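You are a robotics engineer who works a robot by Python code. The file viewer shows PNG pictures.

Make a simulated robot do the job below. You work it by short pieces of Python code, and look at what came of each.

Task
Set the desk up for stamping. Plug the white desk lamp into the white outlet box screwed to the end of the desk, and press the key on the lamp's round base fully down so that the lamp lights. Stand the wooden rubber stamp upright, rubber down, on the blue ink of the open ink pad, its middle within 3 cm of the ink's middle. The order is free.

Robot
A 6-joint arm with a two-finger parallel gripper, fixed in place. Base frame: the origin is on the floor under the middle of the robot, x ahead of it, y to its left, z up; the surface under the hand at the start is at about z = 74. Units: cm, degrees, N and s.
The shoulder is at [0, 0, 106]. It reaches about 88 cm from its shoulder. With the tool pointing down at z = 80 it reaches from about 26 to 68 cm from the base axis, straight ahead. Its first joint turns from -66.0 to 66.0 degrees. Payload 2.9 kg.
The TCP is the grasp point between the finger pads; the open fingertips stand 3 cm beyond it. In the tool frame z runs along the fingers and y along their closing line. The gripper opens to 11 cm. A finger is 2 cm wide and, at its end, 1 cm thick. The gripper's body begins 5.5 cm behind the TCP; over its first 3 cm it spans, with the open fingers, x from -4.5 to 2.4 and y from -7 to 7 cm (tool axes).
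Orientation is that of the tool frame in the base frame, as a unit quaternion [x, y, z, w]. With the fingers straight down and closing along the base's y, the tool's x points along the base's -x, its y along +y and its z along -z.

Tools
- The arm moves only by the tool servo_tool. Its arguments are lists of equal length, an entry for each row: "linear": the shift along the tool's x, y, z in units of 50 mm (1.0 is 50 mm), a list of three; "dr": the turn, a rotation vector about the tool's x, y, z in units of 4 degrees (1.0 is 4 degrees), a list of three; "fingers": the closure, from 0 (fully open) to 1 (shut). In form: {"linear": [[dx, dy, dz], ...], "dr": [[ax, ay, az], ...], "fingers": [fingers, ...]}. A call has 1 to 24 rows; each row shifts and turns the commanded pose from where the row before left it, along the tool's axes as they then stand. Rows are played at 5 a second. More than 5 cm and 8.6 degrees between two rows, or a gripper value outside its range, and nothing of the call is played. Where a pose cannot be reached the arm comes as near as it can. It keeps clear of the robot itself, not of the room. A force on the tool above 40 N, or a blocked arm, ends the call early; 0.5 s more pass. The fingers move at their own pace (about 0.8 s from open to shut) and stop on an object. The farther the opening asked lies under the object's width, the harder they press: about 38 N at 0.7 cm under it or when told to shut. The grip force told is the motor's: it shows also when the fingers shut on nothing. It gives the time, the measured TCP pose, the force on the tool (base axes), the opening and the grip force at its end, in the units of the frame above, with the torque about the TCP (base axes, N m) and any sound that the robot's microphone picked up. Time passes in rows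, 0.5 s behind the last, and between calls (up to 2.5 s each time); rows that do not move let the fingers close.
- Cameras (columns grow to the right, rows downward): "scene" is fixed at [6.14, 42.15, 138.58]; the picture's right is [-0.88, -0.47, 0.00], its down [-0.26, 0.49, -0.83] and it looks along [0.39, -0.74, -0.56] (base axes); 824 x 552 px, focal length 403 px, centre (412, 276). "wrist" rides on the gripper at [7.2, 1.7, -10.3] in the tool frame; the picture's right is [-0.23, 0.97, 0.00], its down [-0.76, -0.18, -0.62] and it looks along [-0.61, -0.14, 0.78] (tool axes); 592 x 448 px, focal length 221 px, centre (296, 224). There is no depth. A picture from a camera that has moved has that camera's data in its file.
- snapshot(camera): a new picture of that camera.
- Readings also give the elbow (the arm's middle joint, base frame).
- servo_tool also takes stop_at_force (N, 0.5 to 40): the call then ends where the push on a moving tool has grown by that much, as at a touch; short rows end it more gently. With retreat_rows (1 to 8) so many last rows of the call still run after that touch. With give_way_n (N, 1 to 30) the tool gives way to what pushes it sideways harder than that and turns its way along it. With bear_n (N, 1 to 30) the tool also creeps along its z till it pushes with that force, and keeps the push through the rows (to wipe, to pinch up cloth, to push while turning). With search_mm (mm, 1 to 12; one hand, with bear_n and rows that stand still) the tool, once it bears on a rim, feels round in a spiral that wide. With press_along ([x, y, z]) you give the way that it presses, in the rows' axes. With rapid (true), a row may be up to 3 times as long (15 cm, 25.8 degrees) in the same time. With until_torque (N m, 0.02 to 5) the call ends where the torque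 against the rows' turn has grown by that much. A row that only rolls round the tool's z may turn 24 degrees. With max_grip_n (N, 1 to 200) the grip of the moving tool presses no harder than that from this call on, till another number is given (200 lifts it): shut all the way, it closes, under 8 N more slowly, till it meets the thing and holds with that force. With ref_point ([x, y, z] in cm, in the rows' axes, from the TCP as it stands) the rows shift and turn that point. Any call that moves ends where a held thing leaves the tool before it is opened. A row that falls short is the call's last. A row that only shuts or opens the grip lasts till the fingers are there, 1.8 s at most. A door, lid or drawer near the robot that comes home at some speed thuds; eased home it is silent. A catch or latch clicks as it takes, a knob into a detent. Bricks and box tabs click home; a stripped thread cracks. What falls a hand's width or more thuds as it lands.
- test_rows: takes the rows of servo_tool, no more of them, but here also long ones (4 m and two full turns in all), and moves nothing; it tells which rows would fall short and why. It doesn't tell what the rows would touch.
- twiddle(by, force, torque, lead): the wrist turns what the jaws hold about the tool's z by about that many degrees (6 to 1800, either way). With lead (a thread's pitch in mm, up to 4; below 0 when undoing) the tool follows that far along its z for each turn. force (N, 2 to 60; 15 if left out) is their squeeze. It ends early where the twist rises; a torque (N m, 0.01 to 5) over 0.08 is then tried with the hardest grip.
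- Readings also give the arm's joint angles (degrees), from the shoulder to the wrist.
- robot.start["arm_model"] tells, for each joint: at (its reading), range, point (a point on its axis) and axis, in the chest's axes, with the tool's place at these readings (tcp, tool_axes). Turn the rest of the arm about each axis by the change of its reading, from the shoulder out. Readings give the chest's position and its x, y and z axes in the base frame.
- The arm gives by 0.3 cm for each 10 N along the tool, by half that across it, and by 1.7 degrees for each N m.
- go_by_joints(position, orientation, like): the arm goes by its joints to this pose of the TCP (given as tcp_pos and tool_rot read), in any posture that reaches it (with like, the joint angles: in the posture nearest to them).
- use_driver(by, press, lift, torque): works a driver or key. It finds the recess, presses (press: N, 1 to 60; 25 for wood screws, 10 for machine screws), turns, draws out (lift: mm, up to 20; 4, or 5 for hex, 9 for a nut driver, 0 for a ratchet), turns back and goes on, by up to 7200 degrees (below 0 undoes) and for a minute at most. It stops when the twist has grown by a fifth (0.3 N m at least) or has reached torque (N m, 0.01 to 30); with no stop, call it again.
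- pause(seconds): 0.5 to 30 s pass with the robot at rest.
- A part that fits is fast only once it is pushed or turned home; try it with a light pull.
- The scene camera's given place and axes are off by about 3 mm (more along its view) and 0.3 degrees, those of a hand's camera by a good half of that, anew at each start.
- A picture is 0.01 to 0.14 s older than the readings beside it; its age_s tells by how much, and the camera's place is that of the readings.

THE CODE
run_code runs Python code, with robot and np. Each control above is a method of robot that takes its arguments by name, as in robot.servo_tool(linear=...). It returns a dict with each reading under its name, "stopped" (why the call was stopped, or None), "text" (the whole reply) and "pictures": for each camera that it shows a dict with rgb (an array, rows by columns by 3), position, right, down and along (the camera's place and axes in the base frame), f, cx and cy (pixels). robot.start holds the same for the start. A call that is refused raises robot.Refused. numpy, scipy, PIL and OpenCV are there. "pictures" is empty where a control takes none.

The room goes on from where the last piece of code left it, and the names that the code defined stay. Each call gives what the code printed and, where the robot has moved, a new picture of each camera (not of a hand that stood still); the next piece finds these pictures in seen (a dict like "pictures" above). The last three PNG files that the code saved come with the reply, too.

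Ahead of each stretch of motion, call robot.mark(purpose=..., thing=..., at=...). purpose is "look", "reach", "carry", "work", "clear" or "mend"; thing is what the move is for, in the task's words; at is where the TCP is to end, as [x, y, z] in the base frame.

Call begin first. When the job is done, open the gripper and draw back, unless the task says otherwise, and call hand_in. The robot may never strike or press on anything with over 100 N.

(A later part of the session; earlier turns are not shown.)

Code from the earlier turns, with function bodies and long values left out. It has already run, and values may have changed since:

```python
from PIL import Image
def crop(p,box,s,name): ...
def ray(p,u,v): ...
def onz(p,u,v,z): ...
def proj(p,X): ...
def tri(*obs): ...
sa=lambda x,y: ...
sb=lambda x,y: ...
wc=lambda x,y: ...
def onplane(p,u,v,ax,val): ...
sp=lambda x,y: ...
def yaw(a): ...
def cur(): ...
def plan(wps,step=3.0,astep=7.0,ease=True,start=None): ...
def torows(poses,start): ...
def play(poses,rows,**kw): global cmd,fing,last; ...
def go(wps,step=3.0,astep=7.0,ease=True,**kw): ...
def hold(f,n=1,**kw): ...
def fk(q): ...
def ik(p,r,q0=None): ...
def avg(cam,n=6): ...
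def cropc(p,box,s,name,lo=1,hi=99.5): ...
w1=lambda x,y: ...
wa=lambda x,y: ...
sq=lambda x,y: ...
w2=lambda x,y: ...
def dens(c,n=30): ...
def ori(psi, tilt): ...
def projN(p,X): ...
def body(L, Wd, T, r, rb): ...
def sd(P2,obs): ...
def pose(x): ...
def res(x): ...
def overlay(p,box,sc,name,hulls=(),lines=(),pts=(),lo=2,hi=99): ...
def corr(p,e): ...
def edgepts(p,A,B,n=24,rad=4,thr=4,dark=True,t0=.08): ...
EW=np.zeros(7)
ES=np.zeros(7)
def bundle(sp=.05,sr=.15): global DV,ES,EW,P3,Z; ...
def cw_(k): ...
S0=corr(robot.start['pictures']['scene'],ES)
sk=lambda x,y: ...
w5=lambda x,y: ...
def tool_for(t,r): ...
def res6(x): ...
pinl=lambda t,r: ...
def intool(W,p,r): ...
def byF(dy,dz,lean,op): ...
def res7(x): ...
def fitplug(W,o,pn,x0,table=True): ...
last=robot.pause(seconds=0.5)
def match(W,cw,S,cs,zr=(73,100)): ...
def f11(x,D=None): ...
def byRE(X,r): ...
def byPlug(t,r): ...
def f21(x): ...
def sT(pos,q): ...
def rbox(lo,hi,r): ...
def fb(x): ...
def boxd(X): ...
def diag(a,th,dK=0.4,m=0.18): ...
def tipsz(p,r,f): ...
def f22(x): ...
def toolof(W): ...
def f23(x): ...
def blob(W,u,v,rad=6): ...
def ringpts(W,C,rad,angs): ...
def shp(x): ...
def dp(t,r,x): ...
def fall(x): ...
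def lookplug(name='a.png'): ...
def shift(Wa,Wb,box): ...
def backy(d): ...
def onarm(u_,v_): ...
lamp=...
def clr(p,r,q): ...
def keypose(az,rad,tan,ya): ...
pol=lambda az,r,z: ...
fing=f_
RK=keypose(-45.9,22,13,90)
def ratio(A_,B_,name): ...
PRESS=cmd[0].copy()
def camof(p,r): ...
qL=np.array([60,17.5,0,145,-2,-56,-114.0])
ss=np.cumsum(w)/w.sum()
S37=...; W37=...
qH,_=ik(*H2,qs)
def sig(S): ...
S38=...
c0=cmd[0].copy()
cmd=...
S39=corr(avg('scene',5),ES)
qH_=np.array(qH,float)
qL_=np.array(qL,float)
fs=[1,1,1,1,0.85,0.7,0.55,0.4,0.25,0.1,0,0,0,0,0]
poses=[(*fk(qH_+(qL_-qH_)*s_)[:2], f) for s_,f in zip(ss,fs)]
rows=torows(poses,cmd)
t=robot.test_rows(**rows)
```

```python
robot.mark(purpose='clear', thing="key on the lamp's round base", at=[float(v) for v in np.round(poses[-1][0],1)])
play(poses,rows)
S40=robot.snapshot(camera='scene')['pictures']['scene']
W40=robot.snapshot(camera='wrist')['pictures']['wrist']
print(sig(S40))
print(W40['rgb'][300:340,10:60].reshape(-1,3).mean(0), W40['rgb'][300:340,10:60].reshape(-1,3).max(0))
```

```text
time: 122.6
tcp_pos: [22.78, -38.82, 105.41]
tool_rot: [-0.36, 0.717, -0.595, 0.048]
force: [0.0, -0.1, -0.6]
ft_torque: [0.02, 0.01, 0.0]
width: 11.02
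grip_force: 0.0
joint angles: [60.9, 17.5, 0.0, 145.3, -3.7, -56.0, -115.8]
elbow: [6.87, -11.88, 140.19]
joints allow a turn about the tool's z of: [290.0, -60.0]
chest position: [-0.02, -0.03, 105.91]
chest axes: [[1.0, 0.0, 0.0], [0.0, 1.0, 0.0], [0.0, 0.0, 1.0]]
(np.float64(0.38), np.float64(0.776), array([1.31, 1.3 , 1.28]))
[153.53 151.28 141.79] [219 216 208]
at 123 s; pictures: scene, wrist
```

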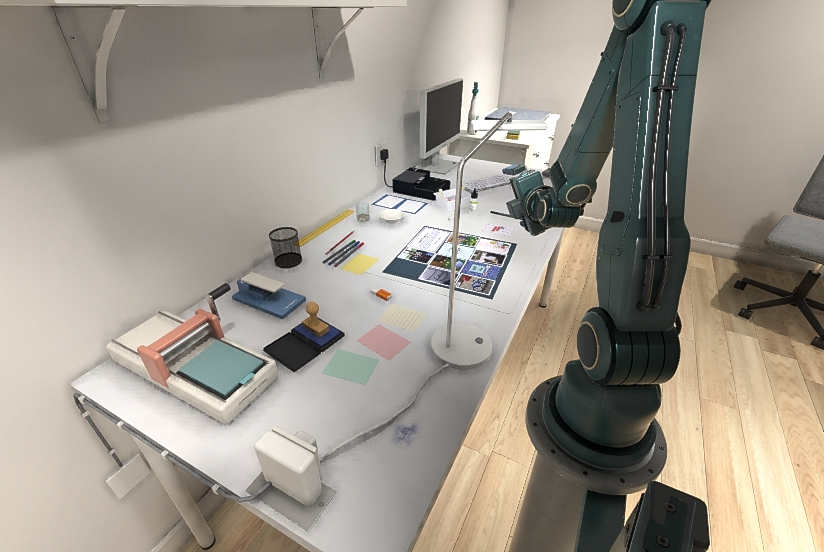

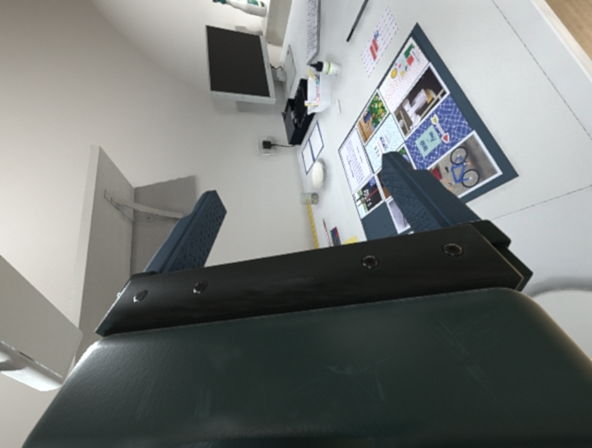

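```python
for k,v in list(globals().items()):
    if isinstance(v,dict) and 'rgb' in v and k[0] in 'WS':
        print(k, v['rgb'].shape, np.round(v['position'],1), sig(v)[:2] if v['rgb'].shape[1]==824 else '')
```

```text
S0 (552, 824, 3) [  5.9  42.1 138.6] (np.float64(0.418), np.float64(0.724))
W0 (448, 592, 3) [ 28.5 -27.3 126.7] 
W1 (448, 592, 3) [ 48.7  -5.3 102.2] 
S1 (552, 824, 3) [  5.9  42.1 138.6] (np.float64(0.419), np.float64(0.634))
W2 (448, 592, 3) [49.  -5.8 91.4] 
W3 (448, 592, 3) [48.9 -5.9 91.4] 
W4 (448, 592, 3) [51.9 -9.5 94.1] 
S4 (552, 824, 3) [  6.1  42.2 138.6] (np.float64(0.418), np.float64(0.702))
W5 (448, 592, 3) [21.5 -2.6 96.5] 
S5 (552, 824, 3) [  6.1  42.2 138.6] (np.float64(0.419), np.float64(0.666))
Sm (552, 824, 3) [  5.9  42.1 138.6] (np.float64(0.417), np.float64(0.686))
W6 (448, 592, 3) [19.7 -3.  90.5] 
S6 (552, 824, 3) [  5.9  42.1 138.6] (np.float64(0.419), np.float64(0.641))
W7 (448, 592, 3) [20.1 -3.  88.3] 
S7 (552, 824, 3) [  5.9  42.1 138.6] (np.float64(0.418), np.float64(0.629))
W8 (448, 592, 3) [20.6 -4.1 88.2] 
S8 (552, 824, 3) [  5.9  42.1 138.6] (np.float64(0.418), np.float64(0.623))
W9 (448, 592, 3) [20.4 -2.1 88.5] 
S9 (552, 824, 3) [  5.9  42.1 138.6] (np.float64(0.418), np.float64(0.619))
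W10 (448, 592, 3) [ 27.2   1.3 101.5] 
S10 (552, 824, 3) [  5.9  42.1 138.6] (np.float64(0.419), np.float64(0.657))
W11 (448, 592, 3) [ 29.    8.8 102.4] 
S11 (552, 824, 3) [  5.9  42.1 138.6] (np.float64(0.418), np.float64(0.738))
S12 (552, 824, 3) [  5.9  42.1 138.6] (np.float64(0.418), np.float64(0.658))
W12 (448, 592, 3) [38.2 16.1 99.5] 
W13 (448, 592, 3) [40.1  4.8 93.1] 
S13 (552, 824, 3) [  5.9  42.1 138.6] (np.float64(0.417), np.float64(0.713))
W14 (448, 592, 3) [ 39.3  15.5 103.6] 
S14 (552, 824, 3) [  5.9  42.1 138.6] (np.float64(0.418), np.float64(0.691))
W15 (448, 592, 3) [ 40.3  18.3 105.2] 
S15 (552, 824, 3) [  5.9  42.1 138.6] (np.float64(0.419), np.float64(0.718))
W16 (448, 592, 3) [ 48.2  13.3 102.6] 
S16 (552, 824, 3) [  5.9  42.1 138.6] (np.float64(0.42), np.float64(0.646))
W17 (448, 592, 3) [ 48.6  14.4 102.9] 
S17 (552, 824, 3) [  5.9  42.1 138.6] (np.float64(0.419), np.float64(0.654))
W18 (448, 592, 3) [22.4 -2.  92.8] 
S18 (552, 824, 3) [  5.9  42.1 138.6] (np.float64(0.418), np.float64(0.65))
W19 (448, 592, 3) [22.3 -2.3 89.3] 
S19 (552, 824, 3) [  5.9  42.1 138.6] (np.float64(0.418), np.float64(0.628))
W20 (448, 592, 3) [22.3 -2.3 89.3] 
S20 (552, 824, 3) [  5.9  42.1 138.6] (np.float64(0.418), np.float64(0.631))
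W21 (448, 592, 3) [21.9 -1.7 92.9] 
S21 (552, 824, 3) [  5.9  42.1 138.6] (np.float64(0.419), np.float64(0.642))
W22 (448, 592, 3) [32.6 18.  90. ] 
S22 (552, 824, 3) [  5.9  42.1 138.6] (np.float64(0.418), np.float64(0.721))
W23 (448, 592, 3) [33.4 16.1 86.7] 
W24 (448, 592, 3) [33.4 16.1 86.7] 
W25 (448, 592, 3) [33.4 16.1 86.7] 
W26 (448, 592, 3) [26.5  2.2 95.8] 
S26 (552, 824, 3) [  5.9  42.1 138.6] (np.float64(0.419), np.float64(0.609))
W27 (448, 592, 3) [32.3 -0.7 84.5] 
S27 (552, 824, 3) [  5.9  42.1 138.6] (np.float64(0.418), np.float64(0.635))
W28 (448, 592, 3) [32.8  0.5 84.2] 
W29 (448, 592, 3) [32.7  2.1 84.2] 
W30 (448, 592, 3) [32.6  2.6 84.2] 
S30 (552, 824, 3) [  5.9  42.1 138.6] (np.float64(0.415), np.float64(0.643))
W31 (448, 592, 3) [32.7  2.9 84.3] 
S31 (552, 824, 3) [  5.9  42.1 138.6] (np.float64(0.376), np.float64(0.695))
W32 (448, 592, 3) [32.8  2.7 84. ] 
S32 (552, 824, 3) [  5.9  42.1 138.6] (np.float64(0.379), np.float64(0.699))
S33 (552, 824, 3) [  5.9  42.1 138.6] (np.float64(0.378), np.float64(0.734))
W34 (448, 592, 3) [ 13.5 -27.1  88.2] 
S34 (552, 824, 3) [  5.9  42.1 138.6] (np.float64(0.378), np.float64(0.788))
W35 (448, 592, 3) [ 13.7 -27.5  86.4] 
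S35 (552, 824, 3) [  5.9  42.1 138.6] (np.float64(0.417), np.float64(0.74))
W36 (448, 592, 3) [ 13.5 -27.1  88.1] 
S36 (552, 824, 3) [  5.9  42.1 138.6] (np.float64(0.419), np.float64(0.74))
S (552, 824, 3) [  5.9  42.1 138.6] (np.float64(0.417), np.float64(0.74))
W37 (448, 592, 3) [ 11.7 -34.4 109.3] 
S37 (552, 824, 3) [  5.9  42.1 138.6] (np.float64(0.418), np.float64(0.746))
W38 (448, 592, 3) [ 13.7 -27.7  87.5] 
S38 (552, 824, 3) [  5.9  42.1 138.6] (np.float64(0.417), np.float64(0.74))
W39 (448, 592, 3) [ 13.6 -27.7  87.6] 
S39 (552, 824, 3) [  5.9  42.1 138.6] (np.float64(0.377), np.float64(0.789))
S40 (552, 824, 3) [  6.1  42.2 138.6] (np.float64(0.38), np.float64(0.776))
W40 (448, 592, 3) [ 11.6 -34.5 109.5] 
at 123 s; pictures: none, as the robot has not moved
```

```python
S41=avg('scene',8); W41=avg('wrist',8)
Image.fromarray(np.hstack([W37['rgb'],W41['rgb']])).resize((1776,672),Image.LANCZOS).save('w_cmp.png')
ratio(S37,S41,'s_ratio.png')
Image.fromarray(np.hstack([S37['rgb'],S41['rgb']])).save('s_cmp.png')
```

```text
median [0.98 0.99 0.99]
at 123 s; pictures: w_cmp.png, s_ratio.png, s_cmp.png
```

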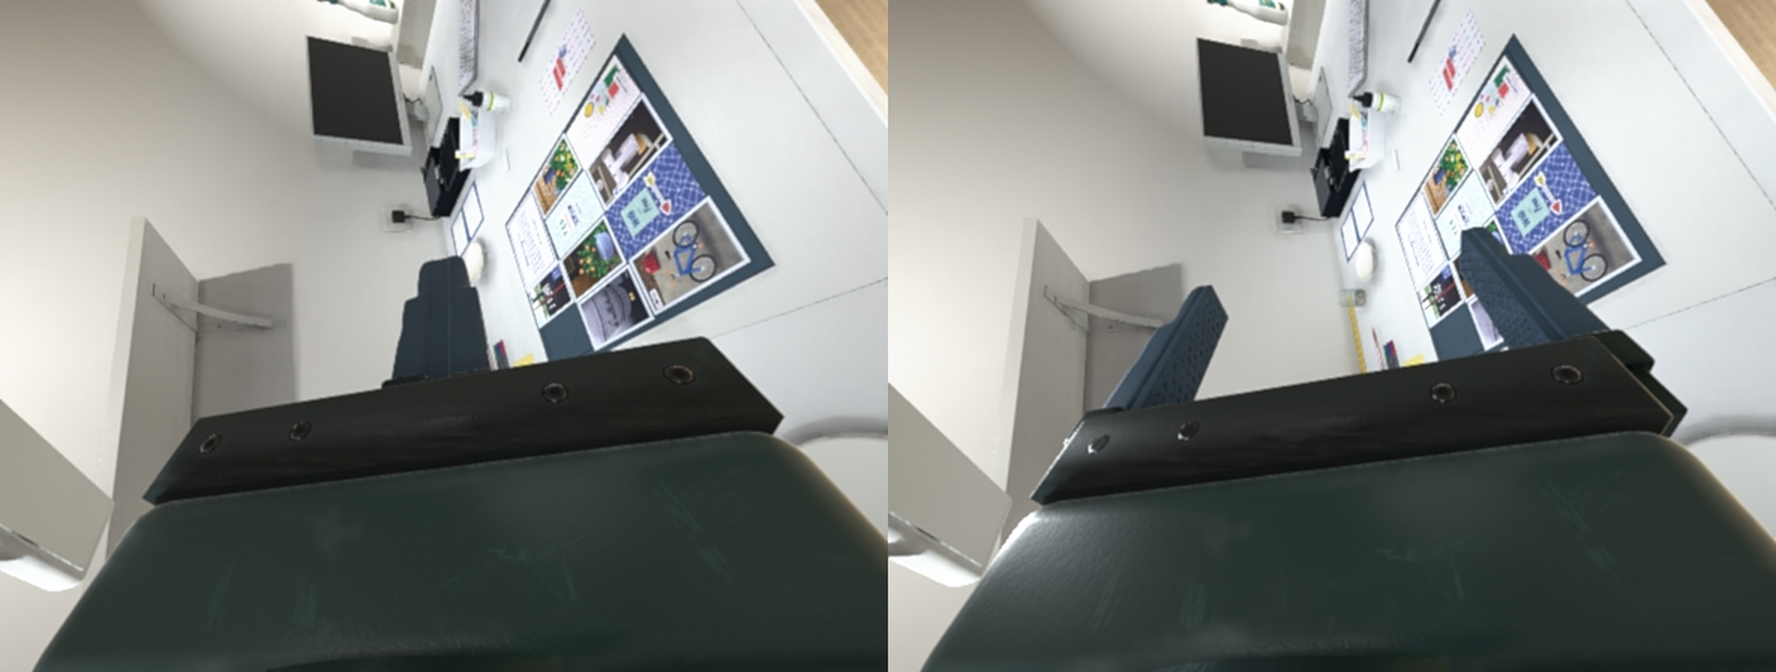

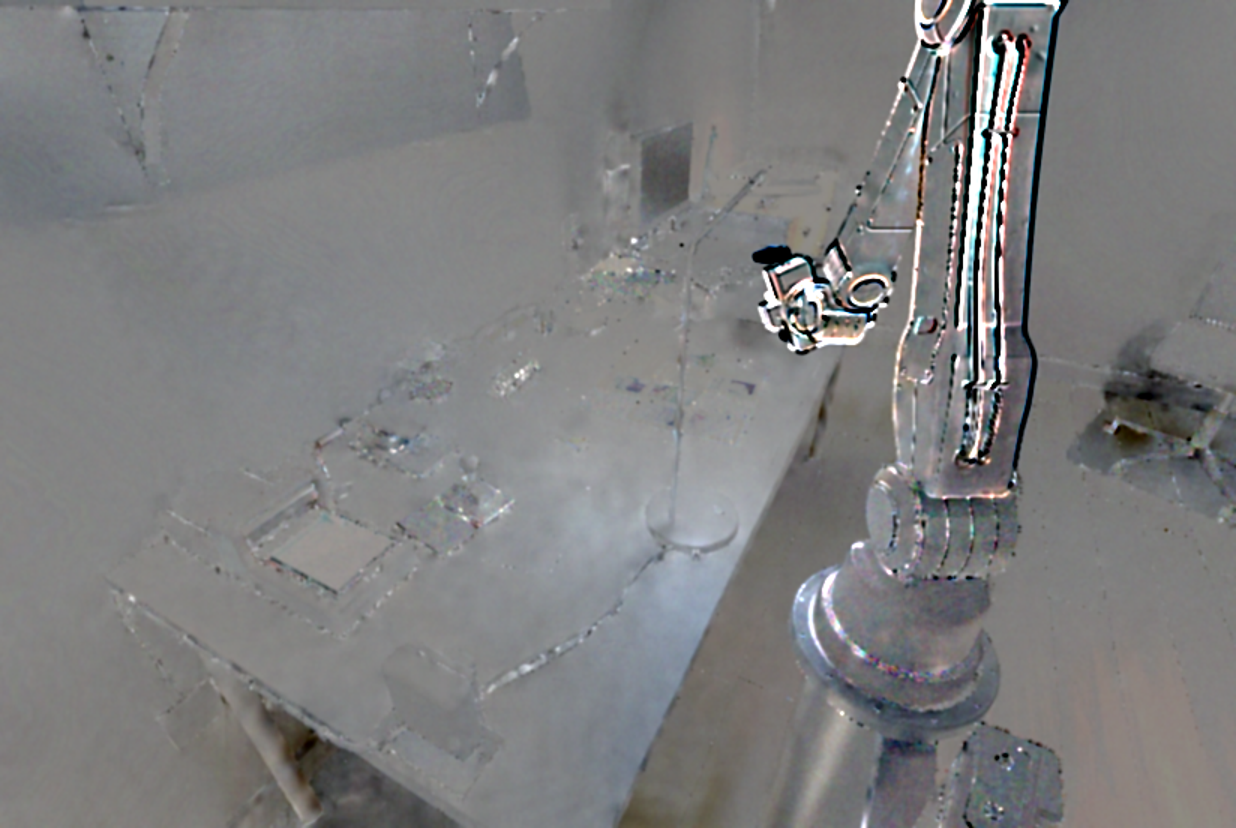

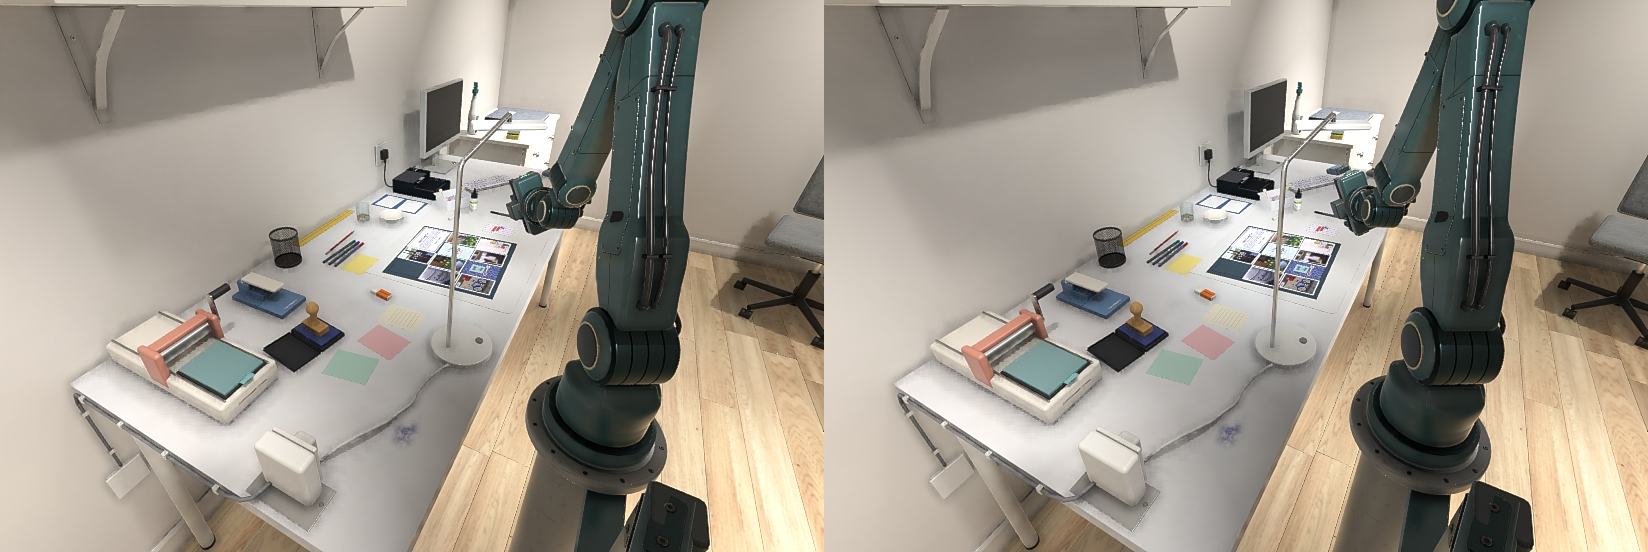

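```python
crop(S41,(250,285,360,380),7,'c_stamp.png')
crop(S41,(230,390,400,540),5,'c_plug.png')
Image.fromarray(np.hstack([S0['rgb'],S41['rgb']])).save('s_cmp.png')
print(sig(S41))
```

```text
(np.float64(0.38), np.float64(0.776), array([1.31, 1.3 , 1.28]))
at 123 s; pictures: c_stamp.png, c_plug.png, s_cmp.png
```

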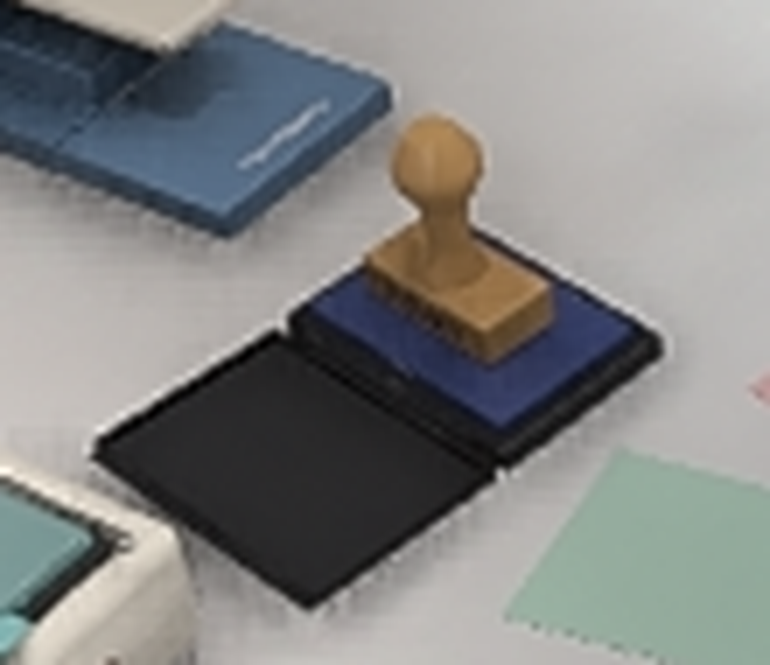

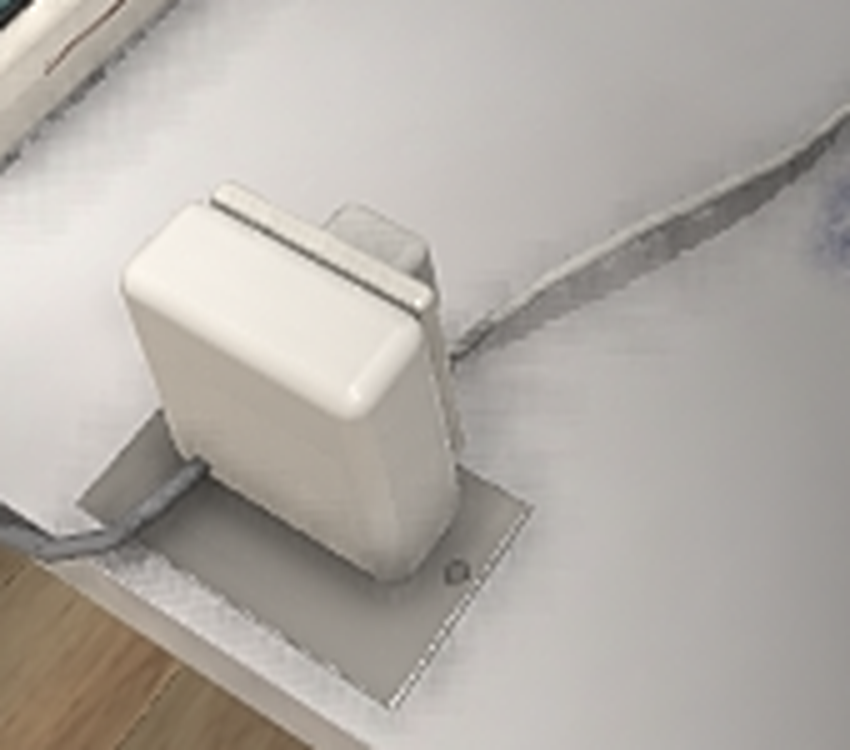

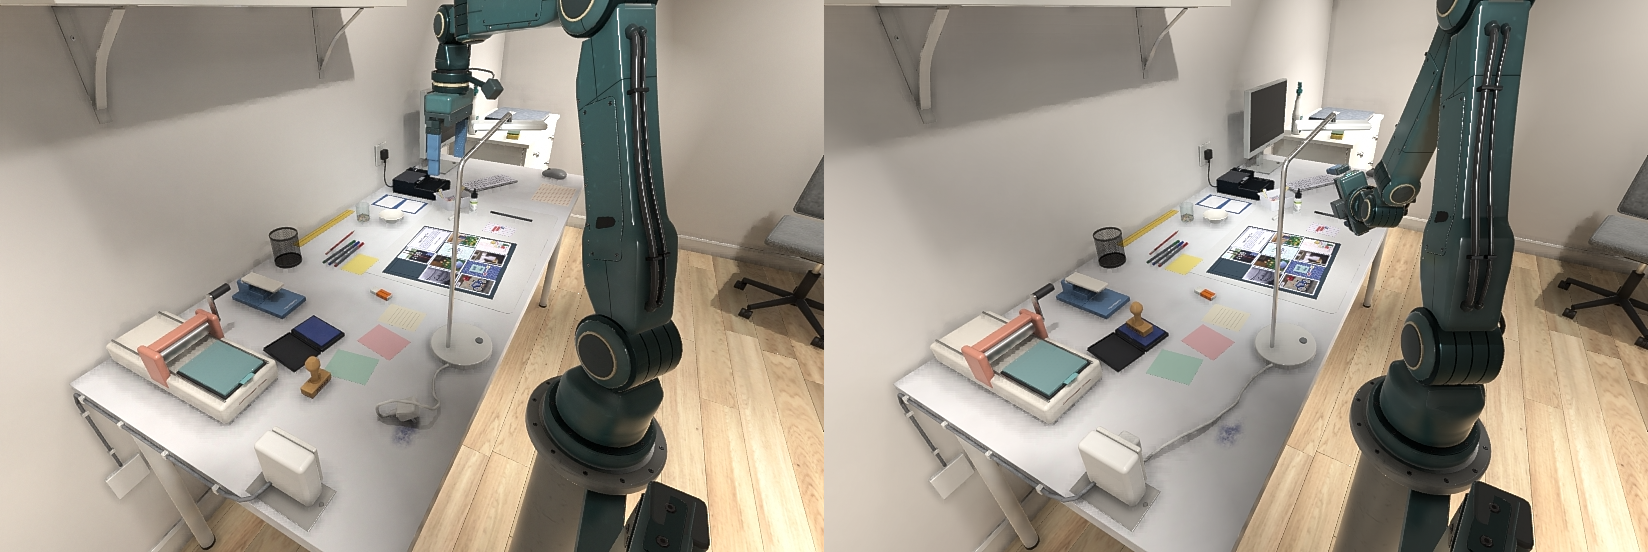

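Request:
hand_in()

```text
Handed in.
```

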